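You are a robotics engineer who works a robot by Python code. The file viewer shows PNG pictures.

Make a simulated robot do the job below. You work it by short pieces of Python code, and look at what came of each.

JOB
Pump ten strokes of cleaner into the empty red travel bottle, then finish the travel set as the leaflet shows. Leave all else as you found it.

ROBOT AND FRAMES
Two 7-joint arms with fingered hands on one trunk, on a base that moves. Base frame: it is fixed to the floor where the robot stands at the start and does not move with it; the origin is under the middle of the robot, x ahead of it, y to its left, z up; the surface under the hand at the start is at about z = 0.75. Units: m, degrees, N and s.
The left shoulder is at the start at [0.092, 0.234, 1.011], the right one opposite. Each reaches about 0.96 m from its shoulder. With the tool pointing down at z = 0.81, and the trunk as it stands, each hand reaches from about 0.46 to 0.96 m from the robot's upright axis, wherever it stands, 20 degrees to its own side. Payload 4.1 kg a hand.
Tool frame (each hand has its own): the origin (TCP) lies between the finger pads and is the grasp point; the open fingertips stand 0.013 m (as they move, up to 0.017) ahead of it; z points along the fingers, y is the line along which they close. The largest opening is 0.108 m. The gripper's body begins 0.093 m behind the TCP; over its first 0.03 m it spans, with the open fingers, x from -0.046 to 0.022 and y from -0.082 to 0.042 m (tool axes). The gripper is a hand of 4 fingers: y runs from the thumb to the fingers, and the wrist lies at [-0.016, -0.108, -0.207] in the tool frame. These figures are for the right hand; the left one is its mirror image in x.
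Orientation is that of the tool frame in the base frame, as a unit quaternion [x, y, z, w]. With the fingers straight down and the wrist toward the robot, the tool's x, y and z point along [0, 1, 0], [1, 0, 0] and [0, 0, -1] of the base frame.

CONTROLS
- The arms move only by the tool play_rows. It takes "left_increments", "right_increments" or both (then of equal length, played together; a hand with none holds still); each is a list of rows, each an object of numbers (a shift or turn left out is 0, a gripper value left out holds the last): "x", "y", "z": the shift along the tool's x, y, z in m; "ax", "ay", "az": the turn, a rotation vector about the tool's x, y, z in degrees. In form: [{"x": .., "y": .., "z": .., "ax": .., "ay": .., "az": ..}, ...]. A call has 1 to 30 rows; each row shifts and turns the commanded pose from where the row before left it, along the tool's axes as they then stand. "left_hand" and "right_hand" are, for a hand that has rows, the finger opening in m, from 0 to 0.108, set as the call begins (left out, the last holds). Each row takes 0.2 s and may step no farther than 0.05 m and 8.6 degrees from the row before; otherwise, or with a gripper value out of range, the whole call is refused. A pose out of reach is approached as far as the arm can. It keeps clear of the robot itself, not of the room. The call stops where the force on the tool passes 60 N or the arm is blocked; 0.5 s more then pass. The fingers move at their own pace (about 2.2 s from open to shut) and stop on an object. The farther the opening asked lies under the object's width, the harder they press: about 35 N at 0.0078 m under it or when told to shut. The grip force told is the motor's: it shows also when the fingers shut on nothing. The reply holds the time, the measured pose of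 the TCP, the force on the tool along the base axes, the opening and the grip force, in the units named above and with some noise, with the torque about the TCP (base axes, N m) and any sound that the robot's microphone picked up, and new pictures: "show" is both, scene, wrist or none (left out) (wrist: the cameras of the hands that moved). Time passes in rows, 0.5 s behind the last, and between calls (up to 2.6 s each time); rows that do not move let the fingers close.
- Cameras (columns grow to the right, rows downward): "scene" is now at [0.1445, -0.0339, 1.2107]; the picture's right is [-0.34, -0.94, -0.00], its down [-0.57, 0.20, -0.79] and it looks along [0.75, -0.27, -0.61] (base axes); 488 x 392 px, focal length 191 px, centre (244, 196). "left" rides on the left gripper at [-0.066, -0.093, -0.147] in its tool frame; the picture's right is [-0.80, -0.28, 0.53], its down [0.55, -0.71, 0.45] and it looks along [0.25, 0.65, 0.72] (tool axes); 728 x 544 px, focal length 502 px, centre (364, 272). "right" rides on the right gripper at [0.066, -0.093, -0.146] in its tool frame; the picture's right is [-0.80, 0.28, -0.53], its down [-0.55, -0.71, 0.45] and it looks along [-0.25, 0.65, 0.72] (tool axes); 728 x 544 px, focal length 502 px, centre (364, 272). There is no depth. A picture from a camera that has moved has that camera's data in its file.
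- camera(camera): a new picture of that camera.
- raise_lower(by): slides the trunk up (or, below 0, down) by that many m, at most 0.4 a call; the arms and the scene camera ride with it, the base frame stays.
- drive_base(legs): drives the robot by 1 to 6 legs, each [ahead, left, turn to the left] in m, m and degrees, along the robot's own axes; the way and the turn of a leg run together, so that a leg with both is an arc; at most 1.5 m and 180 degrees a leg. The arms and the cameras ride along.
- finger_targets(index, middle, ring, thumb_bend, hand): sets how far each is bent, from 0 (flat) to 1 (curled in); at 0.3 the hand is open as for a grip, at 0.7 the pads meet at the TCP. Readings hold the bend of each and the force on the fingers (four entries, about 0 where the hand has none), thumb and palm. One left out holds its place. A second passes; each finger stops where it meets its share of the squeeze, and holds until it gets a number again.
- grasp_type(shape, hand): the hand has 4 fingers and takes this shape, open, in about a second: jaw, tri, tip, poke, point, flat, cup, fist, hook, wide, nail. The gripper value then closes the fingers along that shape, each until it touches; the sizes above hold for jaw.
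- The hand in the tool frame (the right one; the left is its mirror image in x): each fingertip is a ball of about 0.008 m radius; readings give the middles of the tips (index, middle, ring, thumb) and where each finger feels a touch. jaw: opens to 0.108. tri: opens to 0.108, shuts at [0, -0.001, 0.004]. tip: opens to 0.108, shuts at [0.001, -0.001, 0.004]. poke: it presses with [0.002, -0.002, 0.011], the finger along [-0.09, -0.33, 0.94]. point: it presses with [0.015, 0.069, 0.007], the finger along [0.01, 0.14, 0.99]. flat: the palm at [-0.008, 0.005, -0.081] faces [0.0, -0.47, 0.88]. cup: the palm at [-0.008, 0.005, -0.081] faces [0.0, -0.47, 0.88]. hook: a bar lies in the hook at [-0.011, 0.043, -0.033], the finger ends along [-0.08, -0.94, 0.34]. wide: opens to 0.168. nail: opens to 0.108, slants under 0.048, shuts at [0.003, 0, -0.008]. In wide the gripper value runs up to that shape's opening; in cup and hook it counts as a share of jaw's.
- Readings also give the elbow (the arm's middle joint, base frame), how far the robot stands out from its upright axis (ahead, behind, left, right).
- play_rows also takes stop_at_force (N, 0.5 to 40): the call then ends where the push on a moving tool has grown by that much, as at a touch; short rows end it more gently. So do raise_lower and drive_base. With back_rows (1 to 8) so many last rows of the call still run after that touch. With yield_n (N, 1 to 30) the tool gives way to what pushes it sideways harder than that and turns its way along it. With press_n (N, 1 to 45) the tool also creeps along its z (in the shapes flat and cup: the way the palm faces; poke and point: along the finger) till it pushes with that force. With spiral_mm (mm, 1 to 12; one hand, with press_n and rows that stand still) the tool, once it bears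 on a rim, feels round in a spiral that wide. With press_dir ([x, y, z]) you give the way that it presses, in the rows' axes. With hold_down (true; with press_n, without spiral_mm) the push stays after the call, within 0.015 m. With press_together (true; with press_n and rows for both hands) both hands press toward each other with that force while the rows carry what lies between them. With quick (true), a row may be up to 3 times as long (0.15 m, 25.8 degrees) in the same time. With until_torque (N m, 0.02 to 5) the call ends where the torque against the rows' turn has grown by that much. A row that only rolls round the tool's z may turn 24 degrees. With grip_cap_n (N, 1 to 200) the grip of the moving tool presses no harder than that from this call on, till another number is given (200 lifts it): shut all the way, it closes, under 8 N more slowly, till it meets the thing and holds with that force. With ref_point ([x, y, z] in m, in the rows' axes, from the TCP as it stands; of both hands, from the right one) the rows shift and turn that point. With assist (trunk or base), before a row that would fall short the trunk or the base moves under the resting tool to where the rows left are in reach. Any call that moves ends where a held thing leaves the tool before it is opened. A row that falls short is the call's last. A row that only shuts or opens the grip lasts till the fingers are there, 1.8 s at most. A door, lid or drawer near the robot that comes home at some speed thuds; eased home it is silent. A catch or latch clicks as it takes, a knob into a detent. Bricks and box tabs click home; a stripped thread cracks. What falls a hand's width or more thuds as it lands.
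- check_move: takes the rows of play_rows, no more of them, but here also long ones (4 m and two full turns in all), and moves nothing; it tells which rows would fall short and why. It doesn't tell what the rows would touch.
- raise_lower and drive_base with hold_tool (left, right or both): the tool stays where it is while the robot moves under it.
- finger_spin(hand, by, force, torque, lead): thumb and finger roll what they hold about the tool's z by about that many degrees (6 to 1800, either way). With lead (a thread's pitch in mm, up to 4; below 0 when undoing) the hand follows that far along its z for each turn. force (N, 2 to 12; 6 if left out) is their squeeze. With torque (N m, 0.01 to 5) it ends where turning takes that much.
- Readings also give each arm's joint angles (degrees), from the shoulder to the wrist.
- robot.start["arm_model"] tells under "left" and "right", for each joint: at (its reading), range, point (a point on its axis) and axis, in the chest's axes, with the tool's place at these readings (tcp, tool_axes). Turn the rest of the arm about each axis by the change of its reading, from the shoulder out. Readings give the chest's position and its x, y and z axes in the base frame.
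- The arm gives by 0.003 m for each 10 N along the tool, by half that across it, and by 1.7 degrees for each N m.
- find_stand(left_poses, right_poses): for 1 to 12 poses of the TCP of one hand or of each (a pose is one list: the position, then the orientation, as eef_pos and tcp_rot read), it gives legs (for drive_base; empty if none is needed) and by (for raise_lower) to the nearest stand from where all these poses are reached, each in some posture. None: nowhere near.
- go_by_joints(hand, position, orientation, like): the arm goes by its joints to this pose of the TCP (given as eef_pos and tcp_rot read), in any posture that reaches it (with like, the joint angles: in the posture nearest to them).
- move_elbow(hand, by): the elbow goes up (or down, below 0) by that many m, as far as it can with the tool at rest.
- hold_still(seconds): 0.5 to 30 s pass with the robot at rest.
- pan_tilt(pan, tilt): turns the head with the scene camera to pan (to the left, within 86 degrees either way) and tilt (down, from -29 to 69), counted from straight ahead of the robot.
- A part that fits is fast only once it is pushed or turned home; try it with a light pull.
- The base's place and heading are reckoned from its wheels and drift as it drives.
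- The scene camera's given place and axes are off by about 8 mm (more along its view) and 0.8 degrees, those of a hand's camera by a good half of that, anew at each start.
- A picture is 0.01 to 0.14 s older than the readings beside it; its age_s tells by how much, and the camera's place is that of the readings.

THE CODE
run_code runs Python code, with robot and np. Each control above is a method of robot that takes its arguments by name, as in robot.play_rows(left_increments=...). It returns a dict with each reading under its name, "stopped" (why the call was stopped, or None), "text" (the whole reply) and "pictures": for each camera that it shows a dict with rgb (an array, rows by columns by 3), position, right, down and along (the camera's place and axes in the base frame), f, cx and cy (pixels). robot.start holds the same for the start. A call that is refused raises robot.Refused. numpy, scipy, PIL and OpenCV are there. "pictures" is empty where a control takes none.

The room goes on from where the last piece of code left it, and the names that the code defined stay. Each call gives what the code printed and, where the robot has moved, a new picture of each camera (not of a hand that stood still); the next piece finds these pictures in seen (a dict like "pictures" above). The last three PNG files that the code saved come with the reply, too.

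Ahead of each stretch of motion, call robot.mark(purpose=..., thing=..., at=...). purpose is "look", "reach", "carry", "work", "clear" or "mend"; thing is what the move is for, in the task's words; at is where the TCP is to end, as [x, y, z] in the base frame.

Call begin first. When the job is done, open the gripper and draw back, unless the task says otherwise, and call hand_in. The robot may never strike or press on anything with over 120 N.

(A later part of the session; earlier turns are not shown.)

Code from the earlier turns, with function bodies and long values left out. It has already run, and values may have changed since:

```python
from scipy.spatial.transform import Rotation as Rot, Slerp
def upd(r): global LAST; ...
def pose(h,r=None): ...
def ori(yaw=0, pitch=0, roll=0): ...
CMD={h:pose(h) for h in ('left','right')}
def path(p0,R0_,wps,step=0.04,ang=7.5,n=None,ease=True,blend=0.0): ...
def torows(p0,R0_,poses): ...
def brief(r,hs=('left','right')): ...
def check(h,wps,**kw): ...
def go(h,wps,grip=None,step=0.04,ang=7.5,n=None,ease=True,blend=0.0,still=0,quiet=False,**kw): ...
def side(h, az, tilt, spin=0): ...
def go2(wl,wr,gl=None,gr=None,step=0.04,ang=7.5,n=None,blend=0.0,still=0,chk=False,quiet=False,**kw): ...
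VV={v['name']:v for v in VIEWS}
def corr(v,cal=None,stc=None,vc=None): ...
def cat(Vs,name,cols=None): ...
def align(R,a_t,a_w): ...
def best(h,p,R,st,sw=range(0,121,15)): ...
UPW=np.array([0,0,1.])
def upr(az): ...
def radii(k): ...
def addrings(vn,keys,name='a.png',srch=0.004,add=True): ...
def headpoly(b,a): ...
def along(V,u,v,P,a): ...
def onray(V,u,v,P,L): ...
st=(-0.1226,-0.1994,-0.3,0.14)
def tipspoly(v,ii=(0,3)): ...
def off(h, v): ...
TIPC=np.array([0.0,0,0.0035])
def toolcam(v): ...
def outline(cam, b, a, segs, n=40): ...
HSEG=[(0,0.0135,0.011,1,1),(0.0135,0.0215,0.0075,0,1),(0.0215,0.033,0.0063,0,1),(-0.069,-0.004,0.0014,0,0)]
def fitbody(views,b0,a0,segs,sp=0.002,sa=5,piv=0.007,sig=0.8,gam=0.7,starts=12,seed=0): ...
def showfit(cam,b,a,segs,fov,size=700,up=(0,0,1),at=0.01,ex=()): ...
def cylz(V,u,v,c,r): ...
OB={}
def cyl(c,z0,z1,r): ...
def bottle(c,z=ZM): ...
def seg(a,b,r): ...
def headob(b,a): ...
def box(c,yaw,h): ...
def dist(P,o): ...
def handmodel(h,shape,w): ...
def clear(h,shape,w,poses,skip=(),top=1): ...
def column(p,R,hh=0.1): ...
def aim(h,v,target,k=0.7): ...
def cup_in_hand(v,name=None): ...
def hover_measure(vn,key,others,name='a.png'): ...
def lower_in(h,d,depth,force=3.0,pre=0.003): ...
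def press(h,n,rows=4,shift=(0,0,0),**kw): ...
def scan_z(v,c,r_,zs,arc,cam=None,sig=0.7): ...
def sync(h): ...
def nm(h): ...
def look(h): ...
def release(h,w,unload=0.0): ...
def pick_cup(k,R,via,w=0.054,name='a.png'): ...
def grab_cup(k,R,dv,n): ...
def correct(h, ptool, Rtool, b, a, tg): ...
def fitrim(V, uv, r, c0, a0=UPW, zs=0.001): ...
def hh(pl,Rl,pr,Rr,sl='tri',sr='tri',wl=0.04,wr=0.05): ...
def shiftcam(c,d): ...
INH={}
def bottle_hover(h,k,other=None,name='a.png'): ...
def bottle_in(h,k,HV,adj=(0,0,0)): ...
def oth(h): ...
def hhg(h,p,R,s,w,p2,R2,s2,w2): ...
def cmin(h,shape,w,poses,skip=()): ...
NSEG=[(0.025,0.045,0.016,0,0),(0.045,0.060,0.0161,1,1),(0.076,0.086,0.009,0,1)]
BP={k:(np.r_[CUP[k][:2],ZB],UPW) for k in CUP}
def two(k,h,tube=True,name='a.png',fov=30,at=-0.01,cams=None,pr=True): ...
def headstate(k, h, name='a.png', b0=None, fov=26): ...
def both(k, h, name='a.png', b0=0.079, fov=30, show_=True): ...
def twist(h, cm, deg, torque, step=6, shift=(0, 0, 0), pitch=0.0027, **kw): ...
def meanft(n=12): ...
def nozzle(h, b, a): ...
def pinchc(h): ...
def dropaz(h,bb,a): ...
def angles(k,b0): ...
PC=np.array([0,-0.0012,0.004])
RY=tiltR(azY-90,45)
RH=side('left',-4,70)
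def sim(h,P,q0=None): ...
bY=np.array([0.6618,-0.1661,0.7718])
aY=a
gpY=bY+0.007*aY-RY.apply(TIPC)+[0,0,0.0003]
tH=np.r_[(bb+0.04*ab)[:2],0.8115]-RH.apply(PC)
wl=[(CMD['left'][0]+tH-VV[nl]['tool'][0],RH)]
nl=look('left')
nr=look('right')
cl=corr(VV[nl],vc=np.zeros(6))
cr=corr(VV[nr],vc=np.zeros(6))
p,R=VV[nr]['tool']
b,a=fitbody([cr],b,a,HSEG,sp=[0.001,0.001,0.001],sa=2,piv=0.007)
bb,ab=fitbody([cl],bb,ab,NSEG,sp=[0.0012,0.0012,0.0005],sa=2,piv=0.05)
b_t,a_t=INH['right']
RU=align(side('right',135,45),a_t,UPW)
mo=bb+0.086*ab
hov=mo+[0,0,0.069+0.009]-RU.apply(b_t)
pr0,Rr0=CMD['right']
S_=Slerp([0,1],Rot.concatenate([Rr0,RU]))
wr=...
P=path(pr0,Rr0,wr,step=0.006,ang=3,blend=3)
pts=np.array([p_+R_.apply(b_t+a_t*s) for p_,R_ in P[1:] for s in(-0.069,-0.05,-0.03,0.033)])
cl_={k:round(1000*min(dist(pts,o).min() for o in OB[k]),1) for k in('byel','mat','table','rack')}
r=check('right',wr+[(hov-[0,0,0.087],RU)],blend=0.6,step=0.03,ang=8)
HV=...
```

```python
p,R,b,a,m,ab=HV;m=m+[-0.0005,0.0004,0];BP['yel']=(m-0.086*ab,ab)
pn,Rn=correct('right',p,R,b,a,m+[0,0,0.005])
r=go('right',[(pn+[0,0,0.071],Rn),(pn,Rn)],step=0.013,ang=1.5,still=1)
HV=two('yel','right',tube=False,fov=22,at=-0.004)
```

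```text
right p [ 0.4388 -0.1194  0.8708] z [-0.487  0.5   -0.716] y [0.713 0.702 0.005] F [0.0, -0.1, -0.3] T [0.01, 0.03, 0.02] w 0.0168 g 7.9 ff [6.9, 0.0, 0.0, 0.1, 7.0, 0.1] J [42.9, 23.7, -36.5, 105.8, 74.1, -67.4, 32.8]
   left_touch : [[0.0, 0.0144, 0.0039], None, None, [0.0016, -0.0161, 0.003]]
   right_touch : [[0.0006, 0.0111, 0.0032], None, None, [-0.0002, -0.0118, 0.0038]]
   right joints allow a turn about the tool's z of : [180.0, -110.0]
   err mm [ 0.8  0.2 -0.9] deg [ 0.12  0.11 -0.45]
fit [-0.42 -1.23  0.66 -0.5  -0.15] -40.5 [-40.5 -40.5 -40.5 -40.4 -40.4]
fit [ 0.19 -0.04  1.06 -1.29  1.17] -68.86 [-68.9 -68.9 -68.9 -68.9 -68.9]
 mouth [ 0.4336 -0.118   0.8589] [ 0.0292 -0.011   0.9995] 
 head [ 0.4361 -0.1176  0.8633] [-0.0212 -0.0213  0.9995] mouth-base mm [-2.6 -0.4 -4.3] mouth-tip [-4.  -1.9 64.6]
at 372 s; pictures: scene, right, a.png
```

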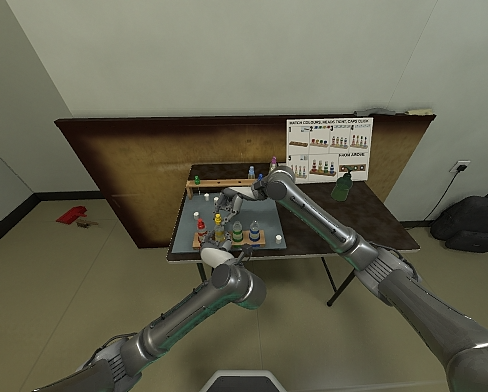

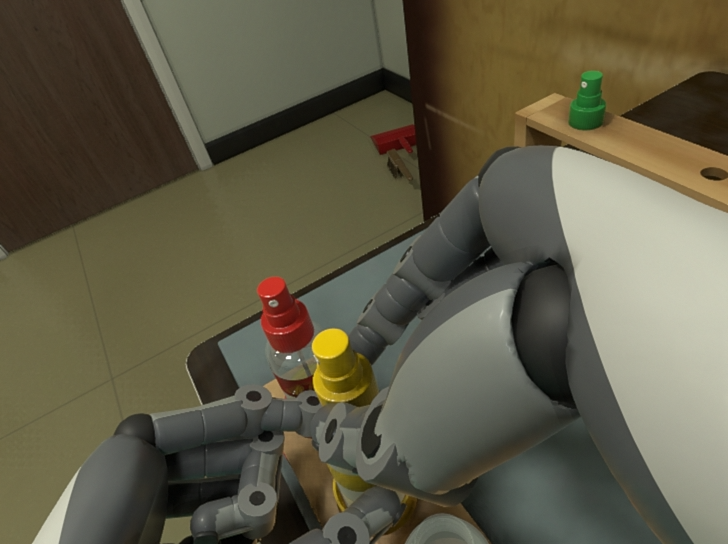

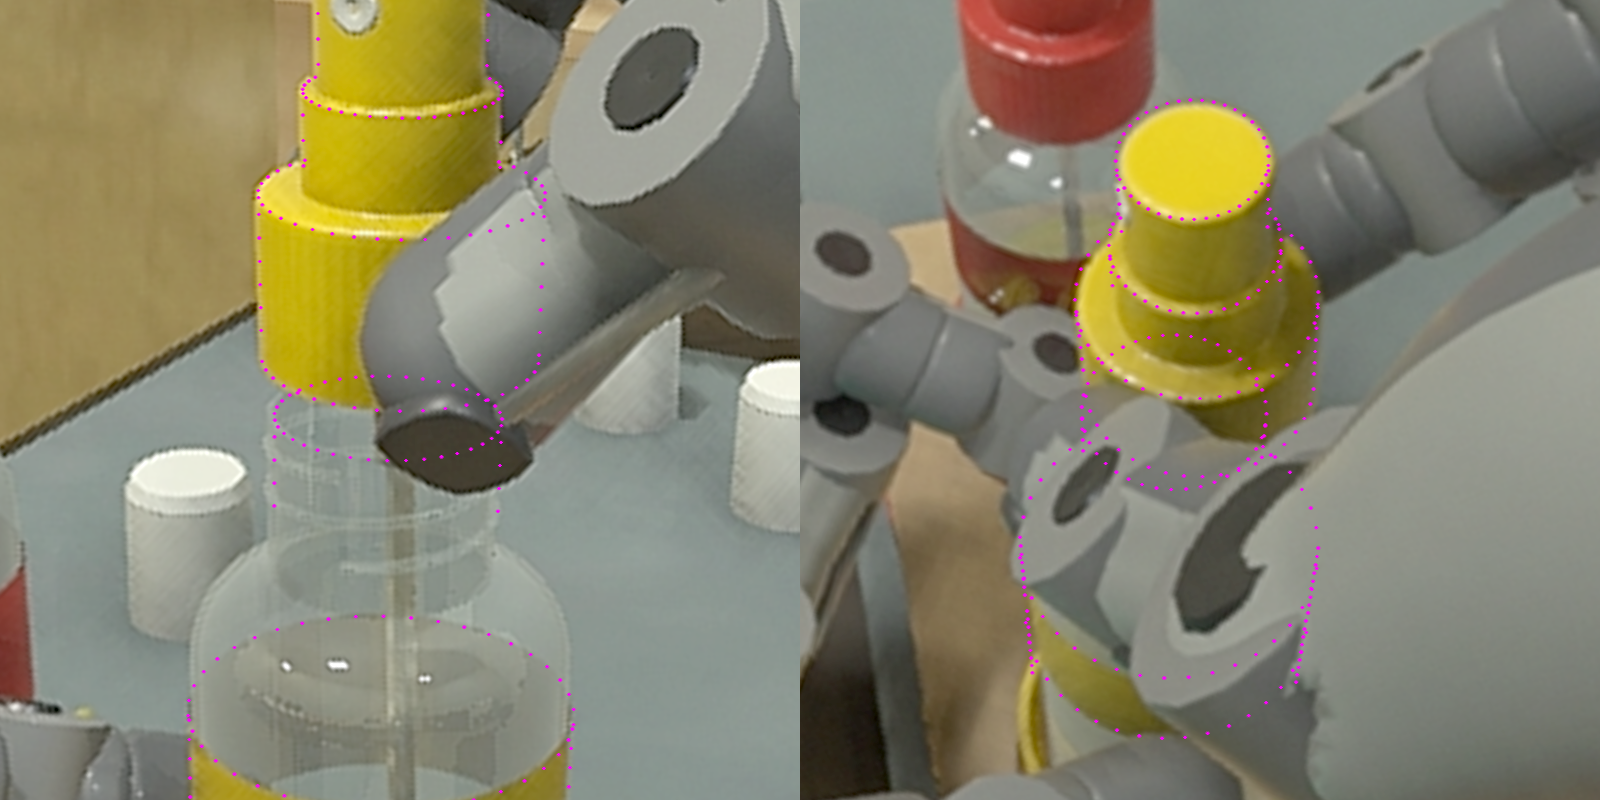

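```python
p,R,b,a,m,ab=HV;BP['yel']=(m-0.086*ab,ab)
pn,Rn=correct('right',p,R,b,a,m+[0,0.0002,0.0028])
r=go('right',[(pn,Rn)],n=2,still=1)
HV=two('yel','right',tube=False,fov=22,at=-0.004)
```

```text
right p [ 0.435  -0.1207  0.8712] z [-0.502  0.482 -0.718] y [ 0.712  0.701 -0.028] F [0.4, 0.1, -0.2] T [-0.04, -0.01, 0.0] w 0.0168 g 8.1 ff [6.9, 0.0, 0.0, 0.0, 7.0, 0.0] J [43.5, 23.7, -37.0, 105.8, 74.2, -68.6, 34.4]
   left_touch : [[0.0002, 0.0139, 0.004], None, None, [0.0006, -0.0163, 0.0032]]
   right_touch : [[0.0002, 0.0108, 0.0043], None, None, [0.0003, -0.0119, 0.0036]]
   right joints allow a turn about the tool's z of : [170.0, -110.0]
   err mm [-0.6 -1.1  1.1] deg [-0.18  0.07 -0.45]
fit [-0.13  0.58 -0.14  0.63  1.39] -40.09 [-40.1 -40.1 -40.1 -40.  -40. ]
fit [-0.07  0.17 -0.11 -0.57 -0.36] -69.99 [-70. -70. -70. -70. -70.]
 mouth [ 0.4331 -0.1173  0.8588] [0.006  0.0021 1.    ] 
 head [ 0.4322 -0.1178  0.8625] [ 0.0056 -0.0066  1.    ] mouth-base mm [ 0.8  0.5 -3.7] mouth-tip [ 1.2  0.1 65.3]
at 373 s; pictures: scene, a.png
```

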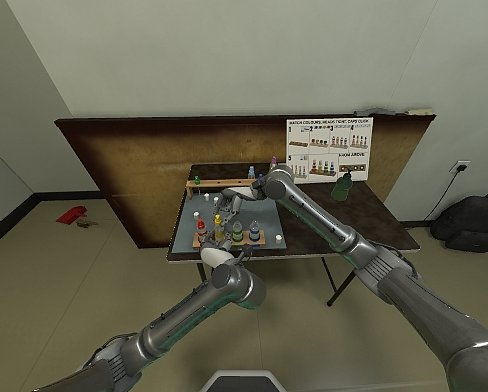

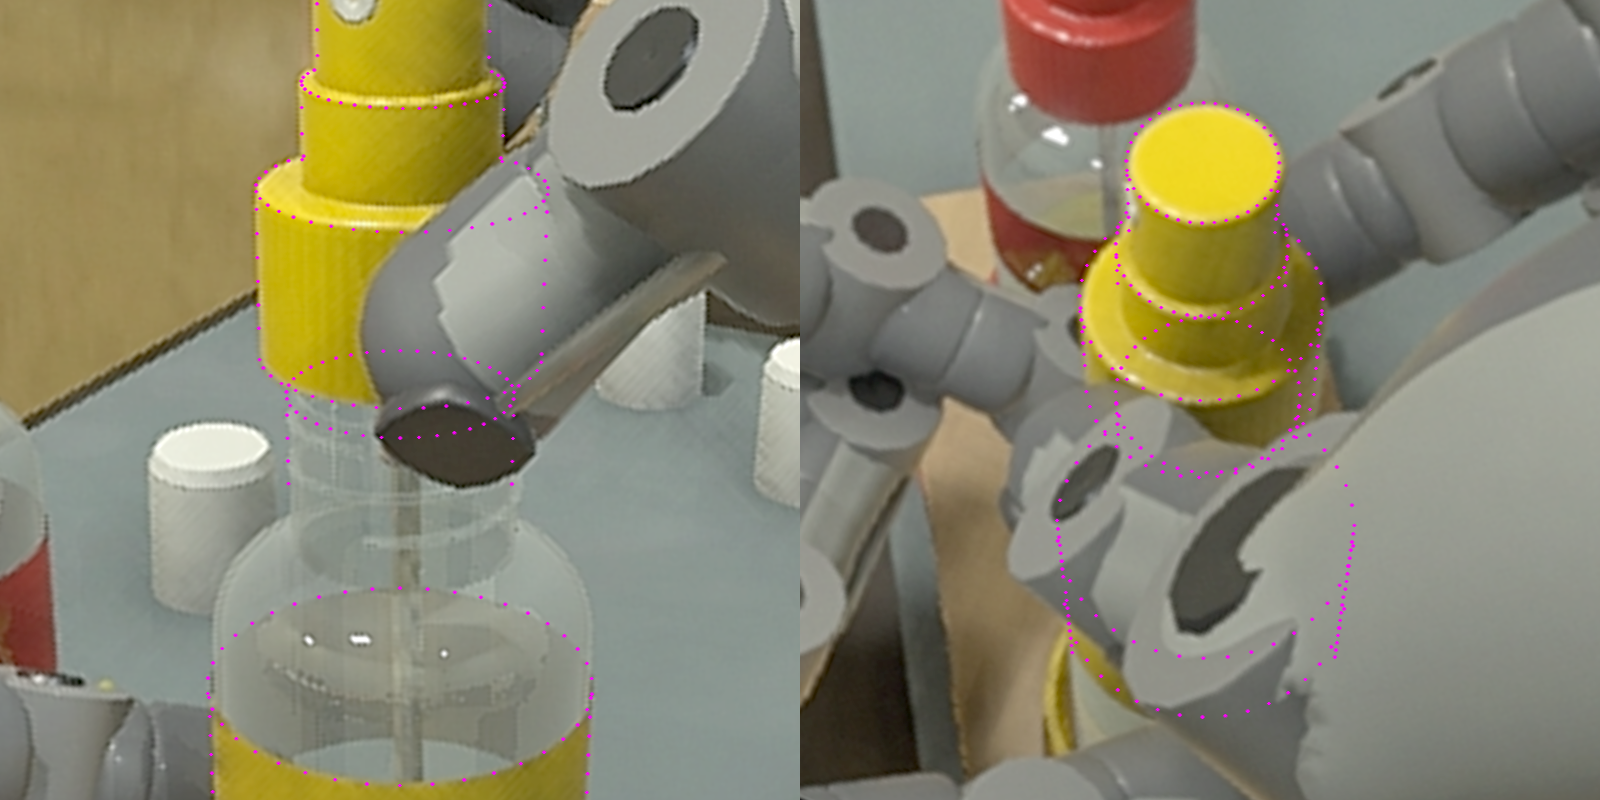

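```python
p0,R0c=CMD['right'];sh=np.array([0.0006,0.0005,0])
r=go('right',[(p0+sh+[0,0,-0.002],R0c),(p0+sh+[0,0,-0.016],R0c)],step=0.0025,ease=False,stop_at_force=2.0)
print((CMD['right'][0]-p0)*1000)
HV=two('yel','right',tube=False,fov=22,at=0.0)
```

```text
STOPPED: stopped in row 7 (right hand): the force on the tool changed by as much as was asked; the commanded pose now lies on the row's line, as far along as the tool got
right p [ 0.4374 -0.1189  0.8604] z [-0.502  0.482 -0.718] y [ 0.712  0.701 -0.028] F [-0.5, 0.4, 1.1] T [0.0, 0.01, 0.0] w 0.0162 g 8.2 ff [7.4, 0.1, 0.1, 0.1, 8.0, 0.0] J [42.8, 23.4, -37.5, 104.9, 73.8, -67.9, 33.3]
   left_touch : [[-0.0005, 0.0143, 0.004], None, None, [0.0009, -0.0165, 0.0029]]
   right_touch : [[0.0003, 0.0112, 0.0042], None, None, [0.0004, -0.011, 0.0031]]
   right joints allow a turn about the tool's z of : [170.0, -110.0]
   stopped in row 7 (right hand) : the force on the tool changed by as much as was asked; the commanded pose now lies on the row's line, as far along as the tool got
   err mm [1.2 0.2 6.3] deg [-0.18  0.07 -0.45]
[ 1.7898  0.7286 -9.7087]
fit [ 0.89  0.9  -0.78 -0.21  0.14] -38.02 [-38.  -38.  -38.  -37.9 -37.9]
fit [ 0.31 -0.19  0.41  0.05 -0.43] -71.52 [-71.5 -71.5 -71.5 -71.5 -71.5]
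 mouth [ 0.4344 -0.1172  0.8582] [ 0.0265 -0.0145  0.9995] 
 head [ 0.4341 -0.116   0.852 ] [ 0.012  -0.007   0.9999] mouth-base mm [ 0.3 -1.2  6.2] mouth-tip [ 1.2 -1.7 75.2]
at 375 s; pictures: scene, right, a.png
```

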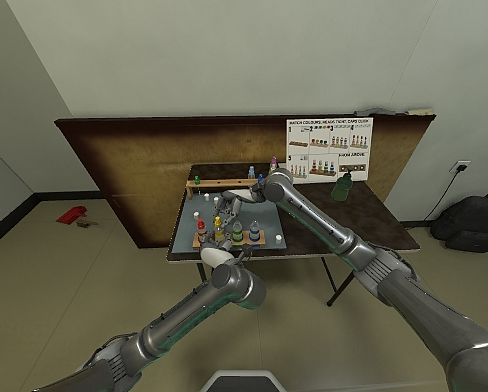

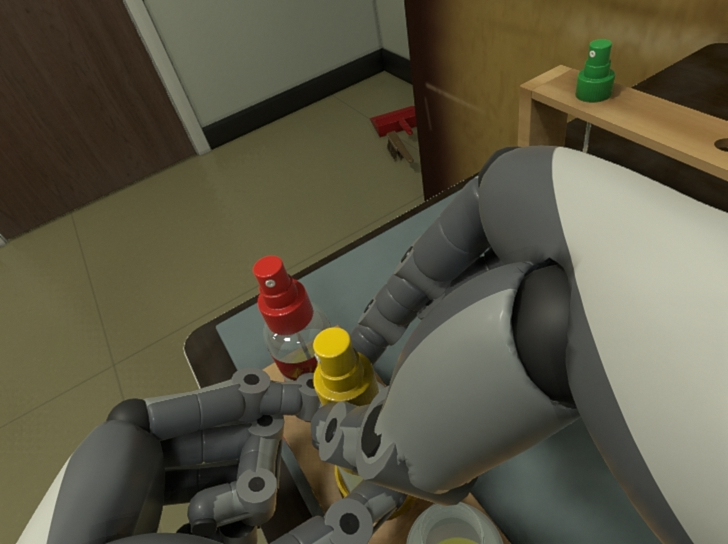

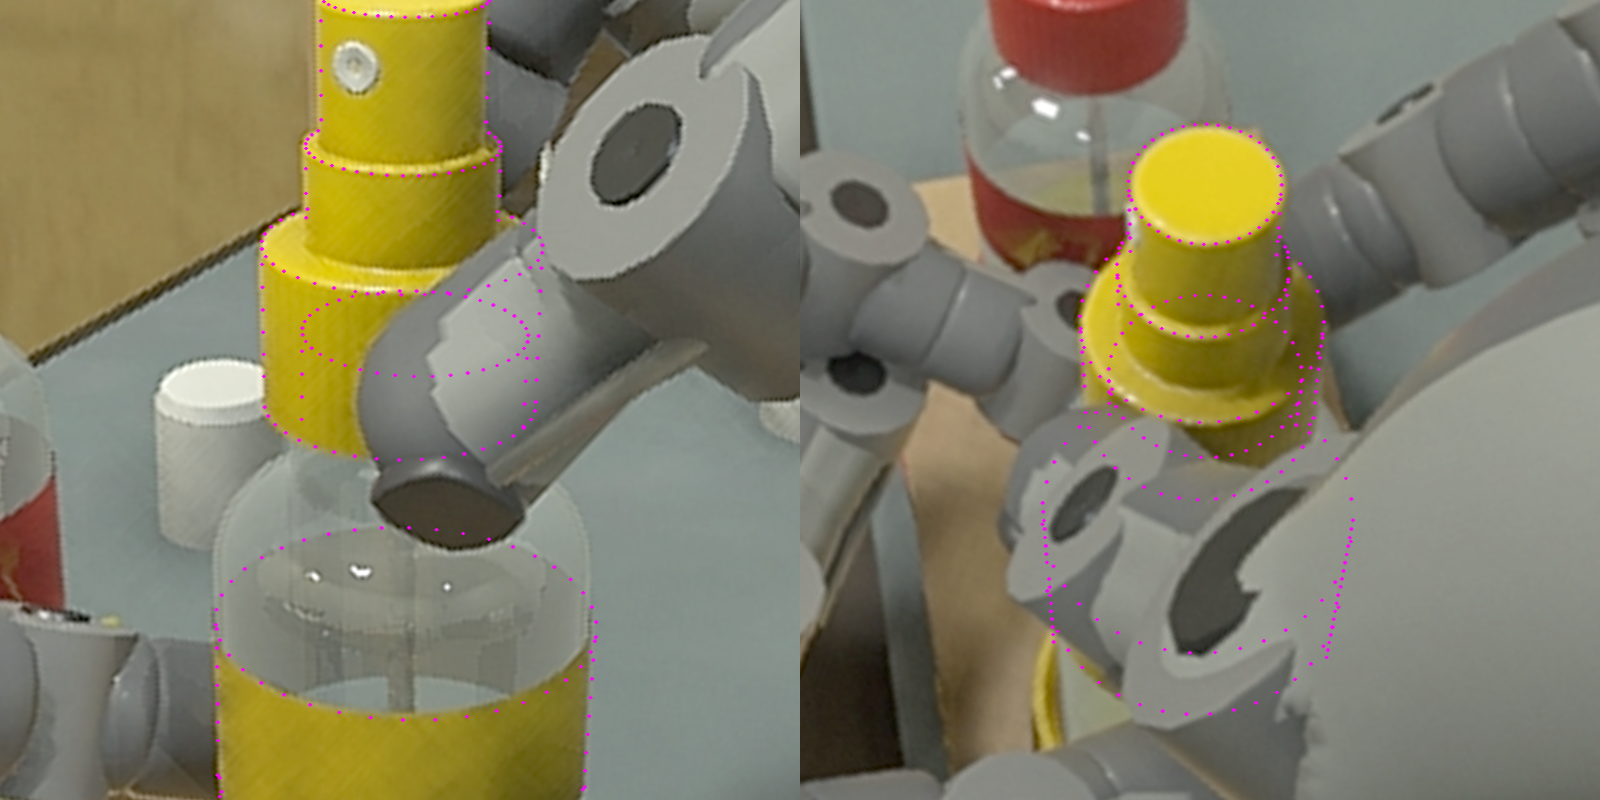

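```python
p,R,b,a,m,ab=HV;BP['yel']=(b-0.0795*ab,ab)
OB['Hyel']=[cyl(b,b[2],b[2]+0.0135,0.011),cyl(b,b[2],b[2]+0.033,0.0075)]
pl,Rl=pose('left');t=np.r_[b[:2],0.859]
for yaw in range(-90,161,15):
    print(yaw,hh(pl,Rl,t,ori(yaw),'tip','tri',0.026,0.032),clear('right','tri',0.032,[(t,ori(yaw))],skip=('Hyel','byel'),top=1),best('right',t,ori(yaw),st))
```

```text
-90 (np.float64(18.4), 'thumb', 'middle') 8.3:Hred/thumb -10@120j7[-]
-75 (np.float64(18.2), 'index', 'thumb') 8.6:Hred/thumb -1@120j7[-]
-60 (np.float64(16.0), 'index', 'thumb') 13.0:Hred/thumb 8@105j7[105-120]
-45 (np.float64(15.3), 'index', 'thumb') 19.8:Hred/thumb 16@120j7[90-120]
-30 (np.float64(16.6), 'index', 'thumb') 24.8:bgrn/middle 24@120j7[90-120]
-15 (np.float64(19.8), 'index', 'thumb') 30.4:bgrn/middle 30@120j4[0-120]
0 (np.float64(21.0), 'thumb', 'thumb') 34.8:bred/index 27@105j4[0-120]
15 (np.float64(18.0), 'thumb', 'thumb') 28.6:bred/index 26@90j4[0-120]
30 (np.float64(16.6), 'thumb', 'thumb') 22.8:bred/index 27@60j6[0-120]
45 (np.float64(17.1), 'thumb', 'thumb') 17.0:Hred/index 28@60j4[0-120]
60 (np.float64(19.2), 'thumb', 'thumb') 12.5:Hred/index 30@45j4[0-120]
75 (np.float64(20.0), 'index', 'index') 10.4:Hred/index 33@45j6[0-120]
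90 (np.float64(16.7), 'index', 'index') 11.9:Hred/index 38@60j4[0-120]
105 (np.float64(14.3), 'index', 'index') 11.0:Hred/middle 44@105j4[15-120]
120 (np.float64(13.6), 'index', 'index') 5.2:Hred/ring 51@90j4[15-120]
135 (np.float64(15.1), 'index', 'index') 1.4:Hred/ring 42@90j6[30-120]
150 (np.float64(14.0), 'index', 'middle') 4.2:Hred/ring 34@105j5[45-120]
at 375 s; pictures: none, as the robot has not moved
```

```python
RS=ori(110);p0,R0c=CMD['right'];hr=np.r_[b[:2],0.912]
wr=[(p0-R0c.apply([0,0,0.012])+[0,0,0.03],R0c),(hr,RS)]
print(clear('right','tip',0.034,path(p0,R0c,wr,step=0.004,ang=3,blend=2),top=3),clear('right','tri',0.108,[(hr,RS)],top=2))
r=check('right',wr+[(hr-[0,0,0.052],RS),(None,ori(35)),(None,ori(-40))],ang=12)
if 'every row' in r['text']:
    robot.mark(purpose='reach',thing='yellow head',at=(hr-[0,0,0.05]).tolist())
    release('right',0.034,0.0005)
    go('right',wr,step=0.02,ang=8,blend=0.5,quiet=True)
    upd(robot.grasp_type(shape='tri',hand='right'))
    X=both('yel','left',b0=0.0795)
```

```text
4.3:byel/thumb 6.1:Hyel/thumb 18.9:bgrn/thumb 20.2:Hred/middle 42.2:bred/middle
23 every row is in reach
right fingertips at the last pose, as now bent (base frame): [[0.445, -0.126, 0.855], [0.424, -0.121, 0.922], [0.412, -0.134, 0.93], [0.42, -0.105, 0.856]]
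fit [-0.46 -1.12  0.19  0.69  0.91] -71.77 [-71.8 -71.8 -71.8 -71.8 -71.8]
fit [ 0.15 -0.37  0.03  0.02  0.04] -40.24 [-40.2 -40.2 -40.2 -40.2 -40.2]
 foot [ 0.4324 -0.1167  0.7727] axis [ 0.0117 -0.001   0.9999] collar [ 0.4333 -0.1168  0.8522] 
 collar middle in the screwing tool mm [-0.5 -1.8 51.5] bottle in the holding tool [ 1.1 -0.6  4.5]
at 381 s; pictures: scene, right, a.png
```

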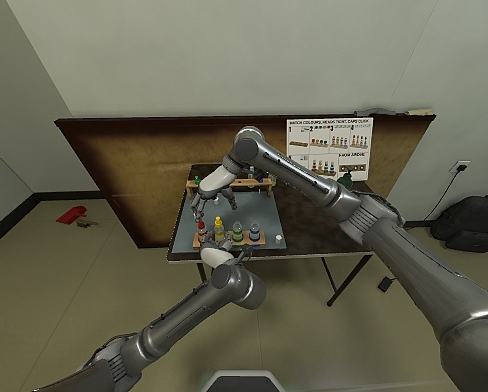

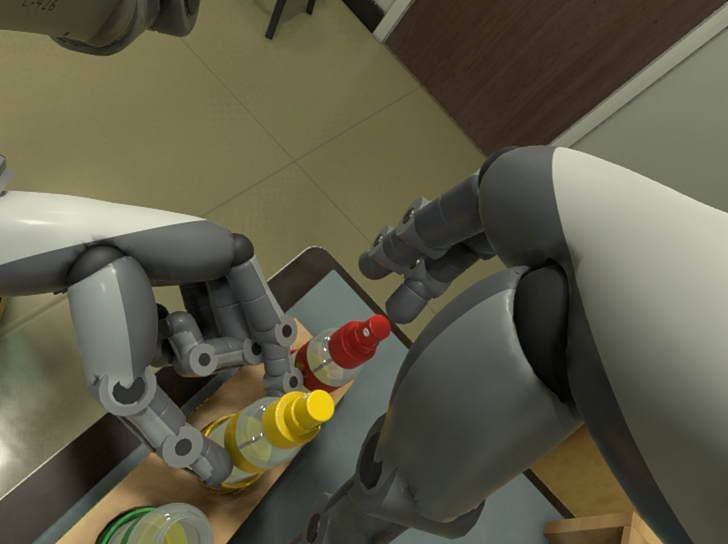

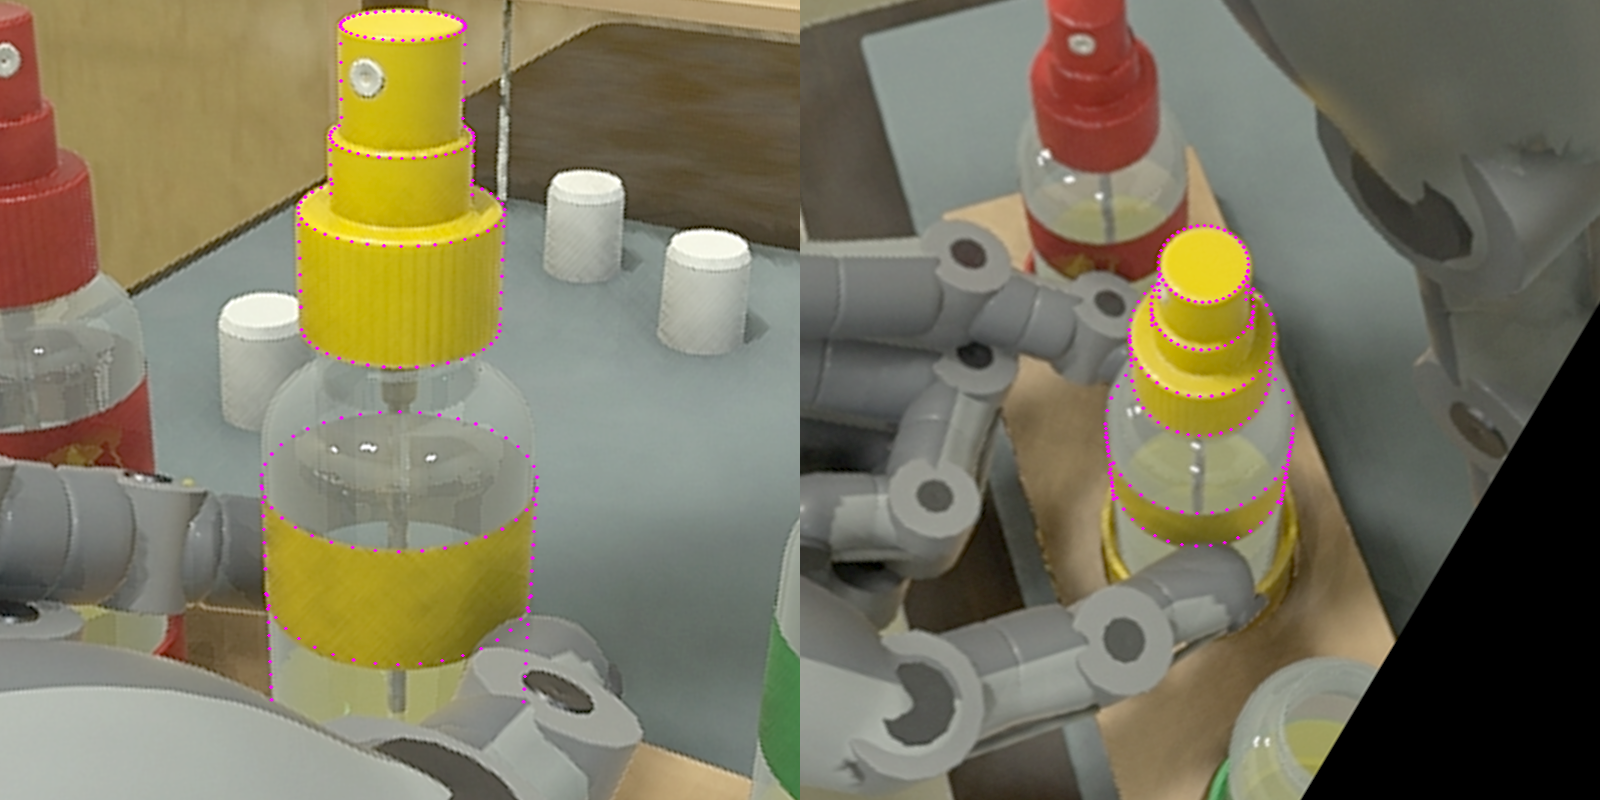

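```python
def rows_go(h,poses,**kw):
    p0,R0_=CMD[h];r=upd(robot.play_rows(**{h+'_increments':torows(p0,R0_,poses)},**kw))
    if r.get('stopped'):sync(h);print('STOPPED',r['stopped'])
    else:CMD[h]=poses[-1]
    return r
bb,ab,cm,ps,Rs=X
d=Rs.apply(cm-np.array([-0.0003,0.0,0.0042]));p0=CMD['right'][0]
fz=[0.03,0.08,0.14,0.22,0.34,0.52,0.74,0.92,1.0]
r=rows_go('right',[(p0+np.r_[d[:2]*min(1,f*4),d[2]*f],RS) for f in fz],right_hand=0.032)
X=both('yel','left',b0=0.0795,show_=False)
if np.abs(X[2][:2]).max()<0.002:
    robot.mark(purpose='work',thing='yellow head',at=X[3].tolist())
    r=upd(robot.play_rows(left_increments=[dict(x=0.)],right_increments=[dict(x=0.)],left_hand=0.0,right_hand=0.0,grip_cap_n=14));brief(r)
    X=both('yel','left',b0=0.0795)
```

```text
fit [-0.07 -0.09  0.09 -0.1   0.05] -68.57 [-68.6 -68.6 -68.6 -68.6 -68.6]
fit [-0.03  0.15 -0.02 -0.08 -0.05] -37.79 [-37.8 -37.8 -37.8 -37.8 -37.8]
 foot [ 0.4324 -0.1167  0.7728] axis [ 0.0107 -0.0026  0.9999] collar [ 0.4332 -0.1169  0.8523] 
 collar middle in the screwing tool mm [0.4 0.3 5.2] bottle in the holding tool [ 1.1 -0.6  4.4]
left p [ 0.4287 -0.1148  0.815 ] z [ 0.937 -0.078 -0.34 ] y [ 0.081  0.997 -0.004] F [0.3, 0.5, 0.0] T [-0.02, -0.02, 0.01] w 0.028 g 14.0 ff [12.7, 0.0, 0.0, 0.0, 12.5, 0.0] J [15.6, 12.1, -49.2, 124.0, 122.0, 106.0, -41.7]
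right p [ 0.4334 -0.1168  0.8638] z [-0.001  0.004 -1.   ] y [-0.339  0.941  0.004] F [0.5, -1.6, 0.2] T [0.02, 0.0, -0.01] w 0.0167 g 13.6 ff [4.1, 3.6, 0.0, 0.0, 8.4, 0.0] J [59.5, 21.5, -46.6, 99.0, 84.8, -82.2, -33.4]
   left_mean force : [0.11, -0.33, -0.02]
   left_touch : [[-0.0011, 0.0145, 0.0041], None, None, [0.0014, -0.0157, 0.0024]]
   right_mean force : [-0.18, 0.13, 0.13]
   right_touch : [[0.0075, 0.0101, 0.0038], [-0.0052, 0.0091, 0.0045], None, [0.0005, -0.01, 0.0017]]
   left joints allow a turn about the tool's z of : [210.0, -60.0]
   right joints allow a turn about the tool's z of : [90.0, -150.0]
fit [-0.43 -0.63  0.47 -0.85  0.4 ] -66.7 [-66.7 -66.7 -66.7 -66.7 -66.7]
fit [-0.05 -0.06 -0.11 -0.03 -0.25] -34.98 [-35. -35. -35. -35. -35.]
 foot [ 0.4325 -0.1165  0.7732] axis [ 0.0024 -0.0166  0.9999] collar [ 0.4326 -0.1178  0.8527] 
 collar middle in the screwing tool mm [ 1.4 -0.6  4.8] bottle in the holding tool [ 0.8 -1.   4. ]
at 385 s; pictures: scene, right, a.png
```

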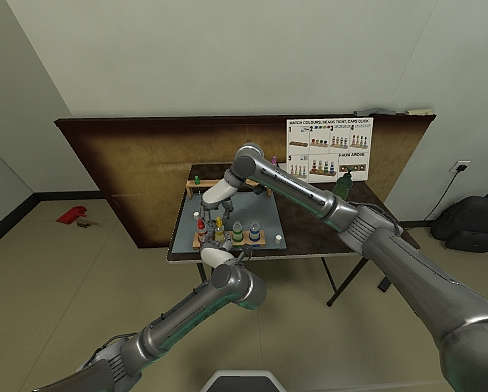

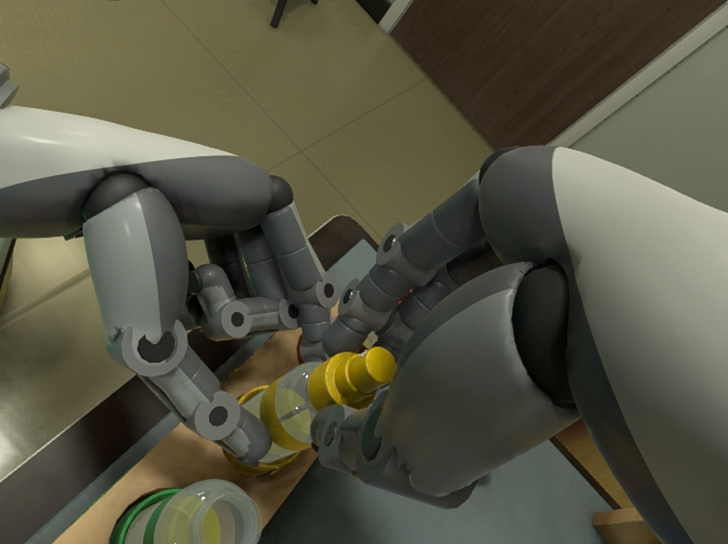

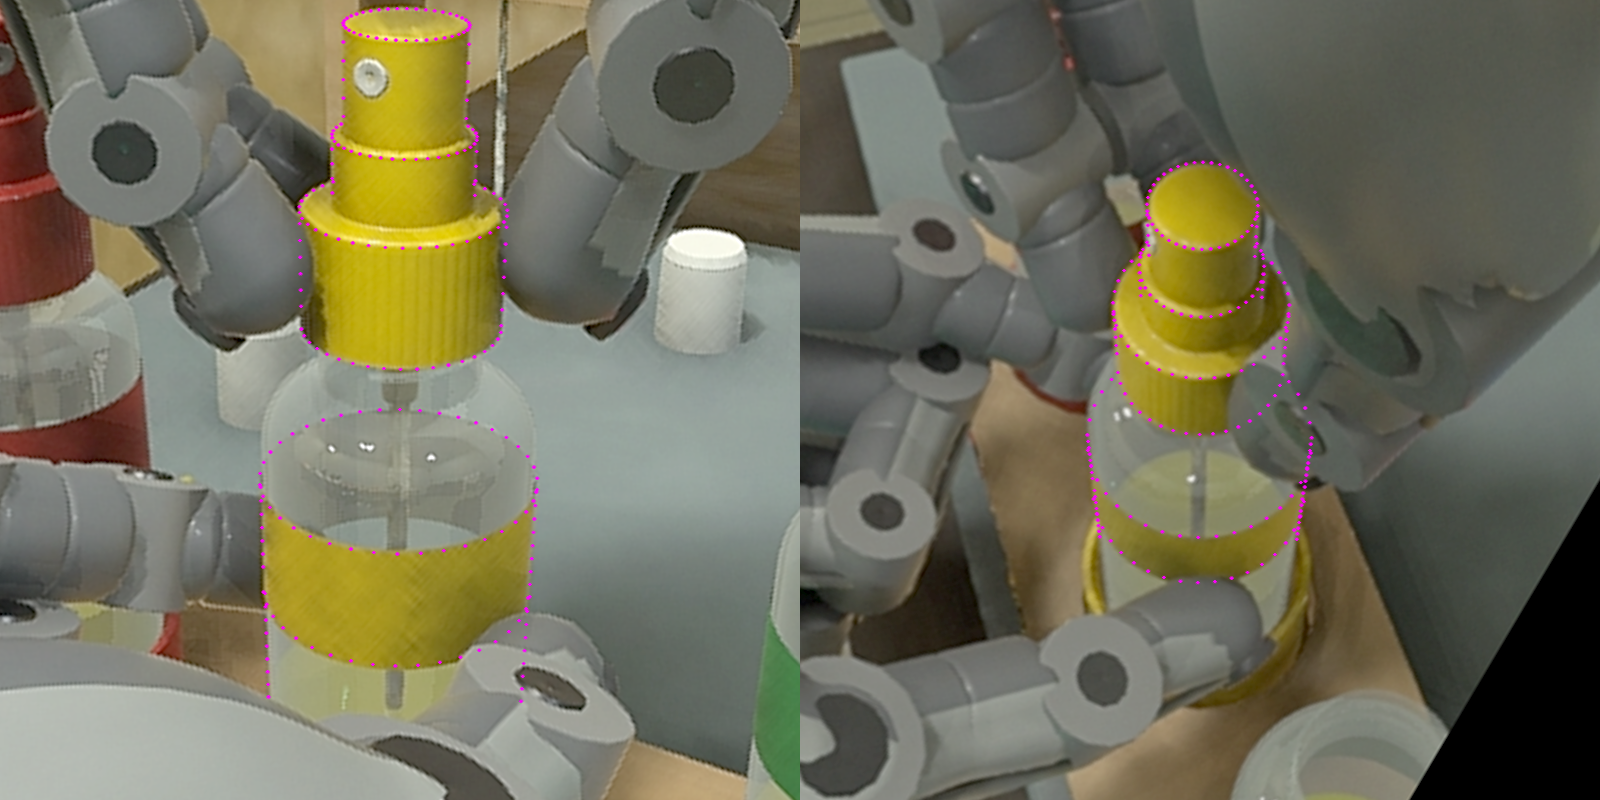

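```python
r=twist('right',np.array([0.001,-0.0004,0.0045]),150,0.12,step=8.4)
X=both('yel','left',b0=0.0784)
```

```text
left p [ 0.4287 -0.1146  0.8151] z [ 0.937 -0.078 -0.34 ] y [ 0.081  0.997 -0.007] F [-0.1, -0.8, -0.2] T [-0.04, -0.02, -0.05] w 0.0273 g 14.2 ff [12.3, 0.1, 0.0, 0.1, 12.7, 0.0] J [15.7, 12.1, -49.1, 124.2, 122.1, 106.1, -41.9]
right p [ 0.4326 -0.118   0.8621] z [ 0.007  0.003 -1.   ] y [ 0.762 -0.648  0.003] F [0.1, 0.2, -0.2] T [-0.05, 0.01, 0.01] w 0.0155 g 14.5 ff [6.7, 6.2, 0.1, 0.0, 11.5, 0.1] J [80.9, 14.5, -81.2, 106.6, 57.0, -115.9, 143.8]
   left_touch : [[-0.0005, 0.0145, 0.0044], None, None, [0.0008, -0.0167, 0.0033]]
   right_touch : [[0.0069, 0.0099, 0.0035], [-0.0059, 0.0083, 0.0038], None, [-0.0002, -0.0113, 0.0022]]
   right joints allow a turn about the tool's z of : [30.0, -120.0]
 turned 150.4 []
fit [-0.68  0.77 -0.11  0.89 -0.91] -56.9 [-56.9 -56.9 -56.9 -56.9 -56.9]
fit [ 0.26 -0.55 -0.   -0.18  0.01] -25.31 [-25.3 -25.3 -25.3 -25.3 -25.3]
 foot [ 0.4307 -0.1166  0.7731] axis [ 0.0198 -0.0027  0.9998] collar [ 0.4323 -0.1168  0.8515] 
 collar middle in the screwing tool mm [ 1.4 -0.1  4.7] bottle in the holding tool [ 0.9 -1.   3.8]
at 389 s; pictures: scene, right, a.png
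```

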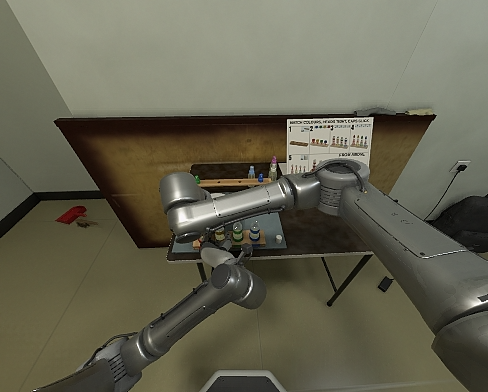

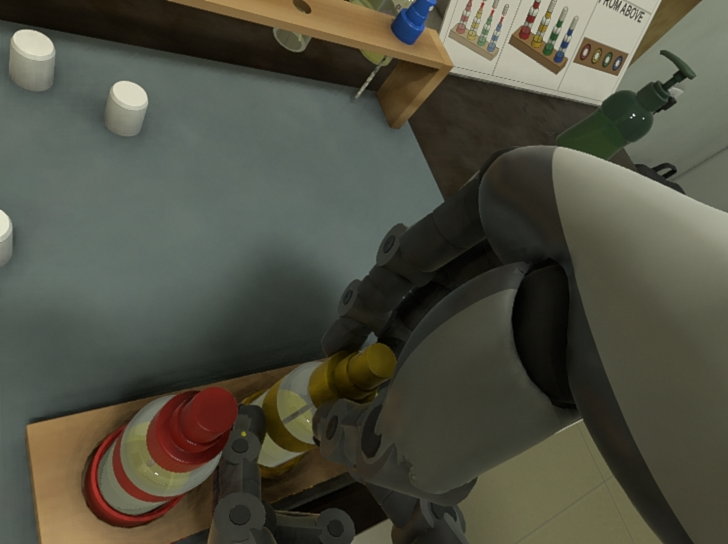

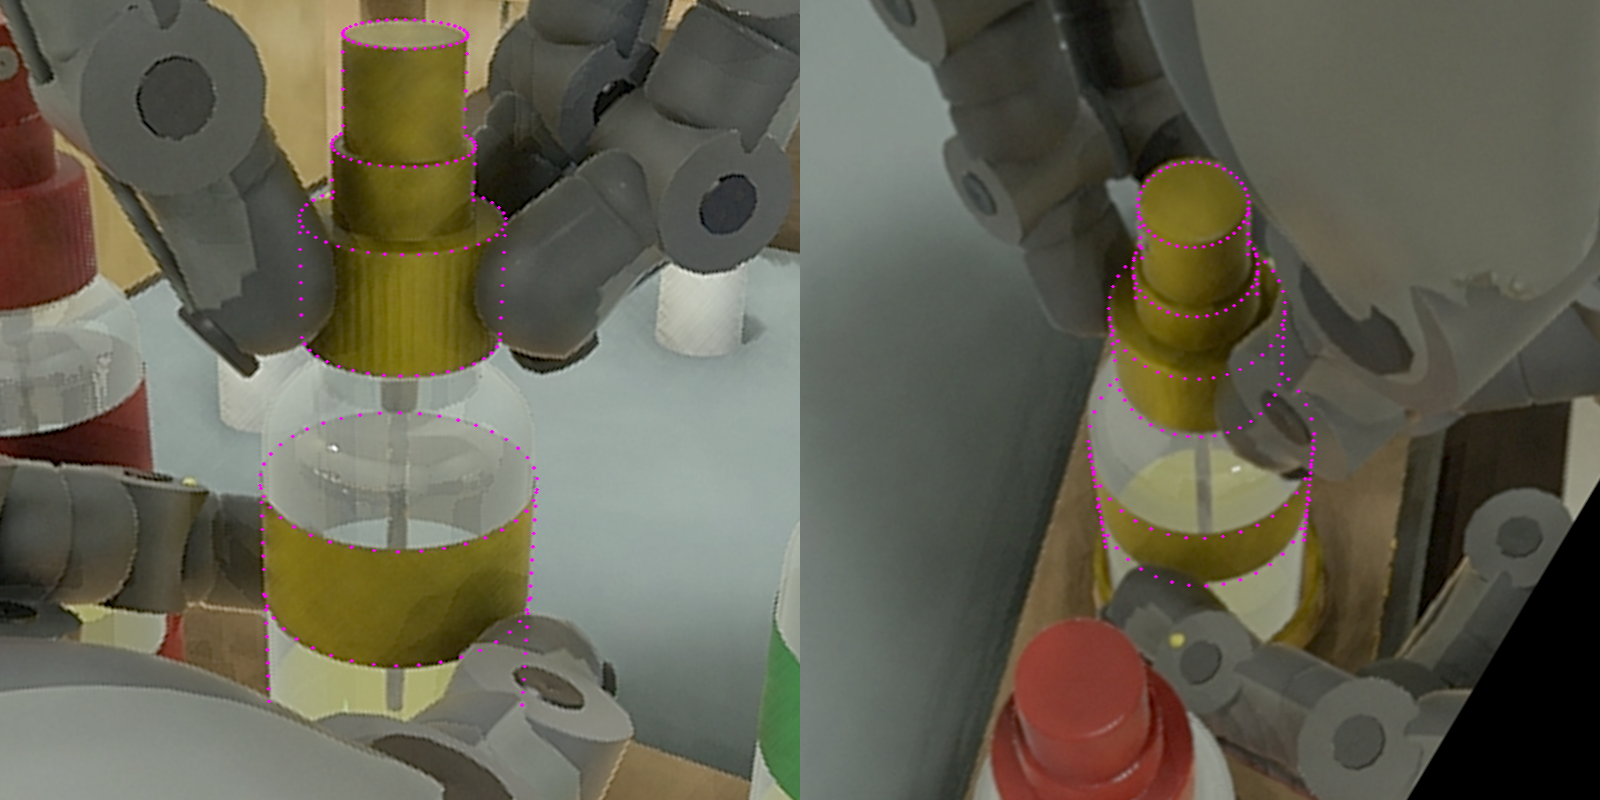

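```python
def swing_back(h,k,deg,b0,w=0.032,cap=14):
    p0,R0_=CMD[h];release(h,w,0.0);n=int(np.ceil(deg/15))
    f=np.r_[0.5,np.ones(n-1),0.5];f=np.cumsum(f)/f.sum()
    rows=[dict(az=float(-deg*x)) for x in np.diff(np.r_[0,f])]
    r=upd(robot.play_rows(**{h+'_increments':rows}));CMD[h]=(p0,R0_*Rot.from_euler('z',-deg,degrees=True))
    if r.get('stopped'):print('STOPPED',r['stopped']);sync(h);return None
    X=both(k,oth(h),b0=b0,show_=False);e=X[2]-np.array([0.0002*(1 if h=='right' else -1),0,0.0042]);d=X[4].apply(e)
    if np.abs(e).max()>0.006: print('far off',e);return None
    d=d if np.abs(e).max()>0.0012 else d*0
    r=go(h,[(CMD[h][0]+d,CMD[h][1])],n=1,still=0,quiet=True) if np.any(d) else None
    r=upd(robot.play_rows(**{h+'_increments':[dict(x=0.)],h+'_hand':0.0},grip_cap_n=cap))
    X=both(k,oth(h),b0=b0,show_=False);return X
X=swing_back('right','yel',148,0.0784)
if X is not None:
    r=twist('right',X[2],145,0.12,step=8.4)
    X=both('yel','left',b0=0.0773)
```

```text
fit [ 1.1   0.31 -1.09 -0.68  0.32] -56.82 [-56.8 -56.8 -56.8 -56.8 -56.8]
fit [-0.14 -1.23 -0.08 -0.07  0.13] -33.82 [-33.8 -33.8 -33.8 -33.8 -33.8]
 foot [ 0.4322 -0.1156  0.772 ] axis [ 0.013  -0.0141  0.9998] collar [ 0.4333 -0.1167  0.8504] 
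 collar middle in the screwing tool mm [-2.5  0.8  4.8] bottle in the holding tool [ 1.3 -0.1  5.4]
fit [-0.03 -0.9   0.19 -1.05 -0.15] -62.15 [-62.1 -62.1 -62.1 -62.1 -62.1]
fit [ 0.12 -0.13 -0.16 -0.27 -0.22] -33.12 [-33.1 -33.1 -33.1 -33.1 -33.1]
 foot [ 0.4322 -0.1154  0.7723] axis [ 0.0139 -0.0326  0.9994] collar [ 0.4332 -0.1179  0.8506] 
 collar middle in the screwing tool mm [ 0.3 -1.   3.4] bottle in the holding tool [ 1.1 -0.6  5.1]
left p [ 0.4288 -0.1145  0.8147] z [ 0.937 -0.078 -0.34 ] y [ 0.081  0.997 -0.007] F [-0.3, -0.3, 0.5] T [0.01, -0.02, -0.07] w 0.0274 g 13.7 ff [11.8, 0.0, 0.0, 0.0, 12.7, 0.0] J [15.6, 12.0, -49.1, 124.1, 122.1, 106.0, -41.8]
right p [ 0.4344 -0.1184  0.8586] z [ 0.     0.009 -1.   ] y [ 0.797 -0.604 -0.005] F [-0.1, 0.9, 0.7] T [0.0, -0.01, 0.04] w 0.0141 g 14.0 ff [6.2, 7.1, 0.1, 0.0, 12.5, 0.0] J [92.8, 17.3, -92.9, 108.5, 66.1, -101.2, 148.2]
   left_touch : [[-0.0011, 0.0135, 0.0037], None, None, [0.001, -0.0163, 0.0019]]
   right_touch : [[0.0062, 0.0087, 0.0044], [-0.0063, 0.0077, 0.0032], None, [-0.0005, -0.0104, 0.0026]]
   right joints allow a turn about the tool's z of : [30.0, -280.0]
 turned 145.1 []
fit [-0.37  0.12  0.03  0.84 -0.46] -56.68 [-56.7 -56.7 -56.7 -56.7 -56.7]
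fit [ 0.3  -0.26 -0.07 -0.18  0.16] -24.3 [-24.3 -24.3 -24.3 -24.3 -24.3]
 foot [ 0.4312 -0.1161  0.7723] axis [ 0.0234 -0.0188  0.9996] collar [ 0.433  -0.1175  0.8495] 
 collar middle in the screwing tool mm [ 0.6 -0.7  2.9] bottle in the holding tool [ 1.2 -1.3  4.5]
at 401 s; pictures: scene, right, a.png
```

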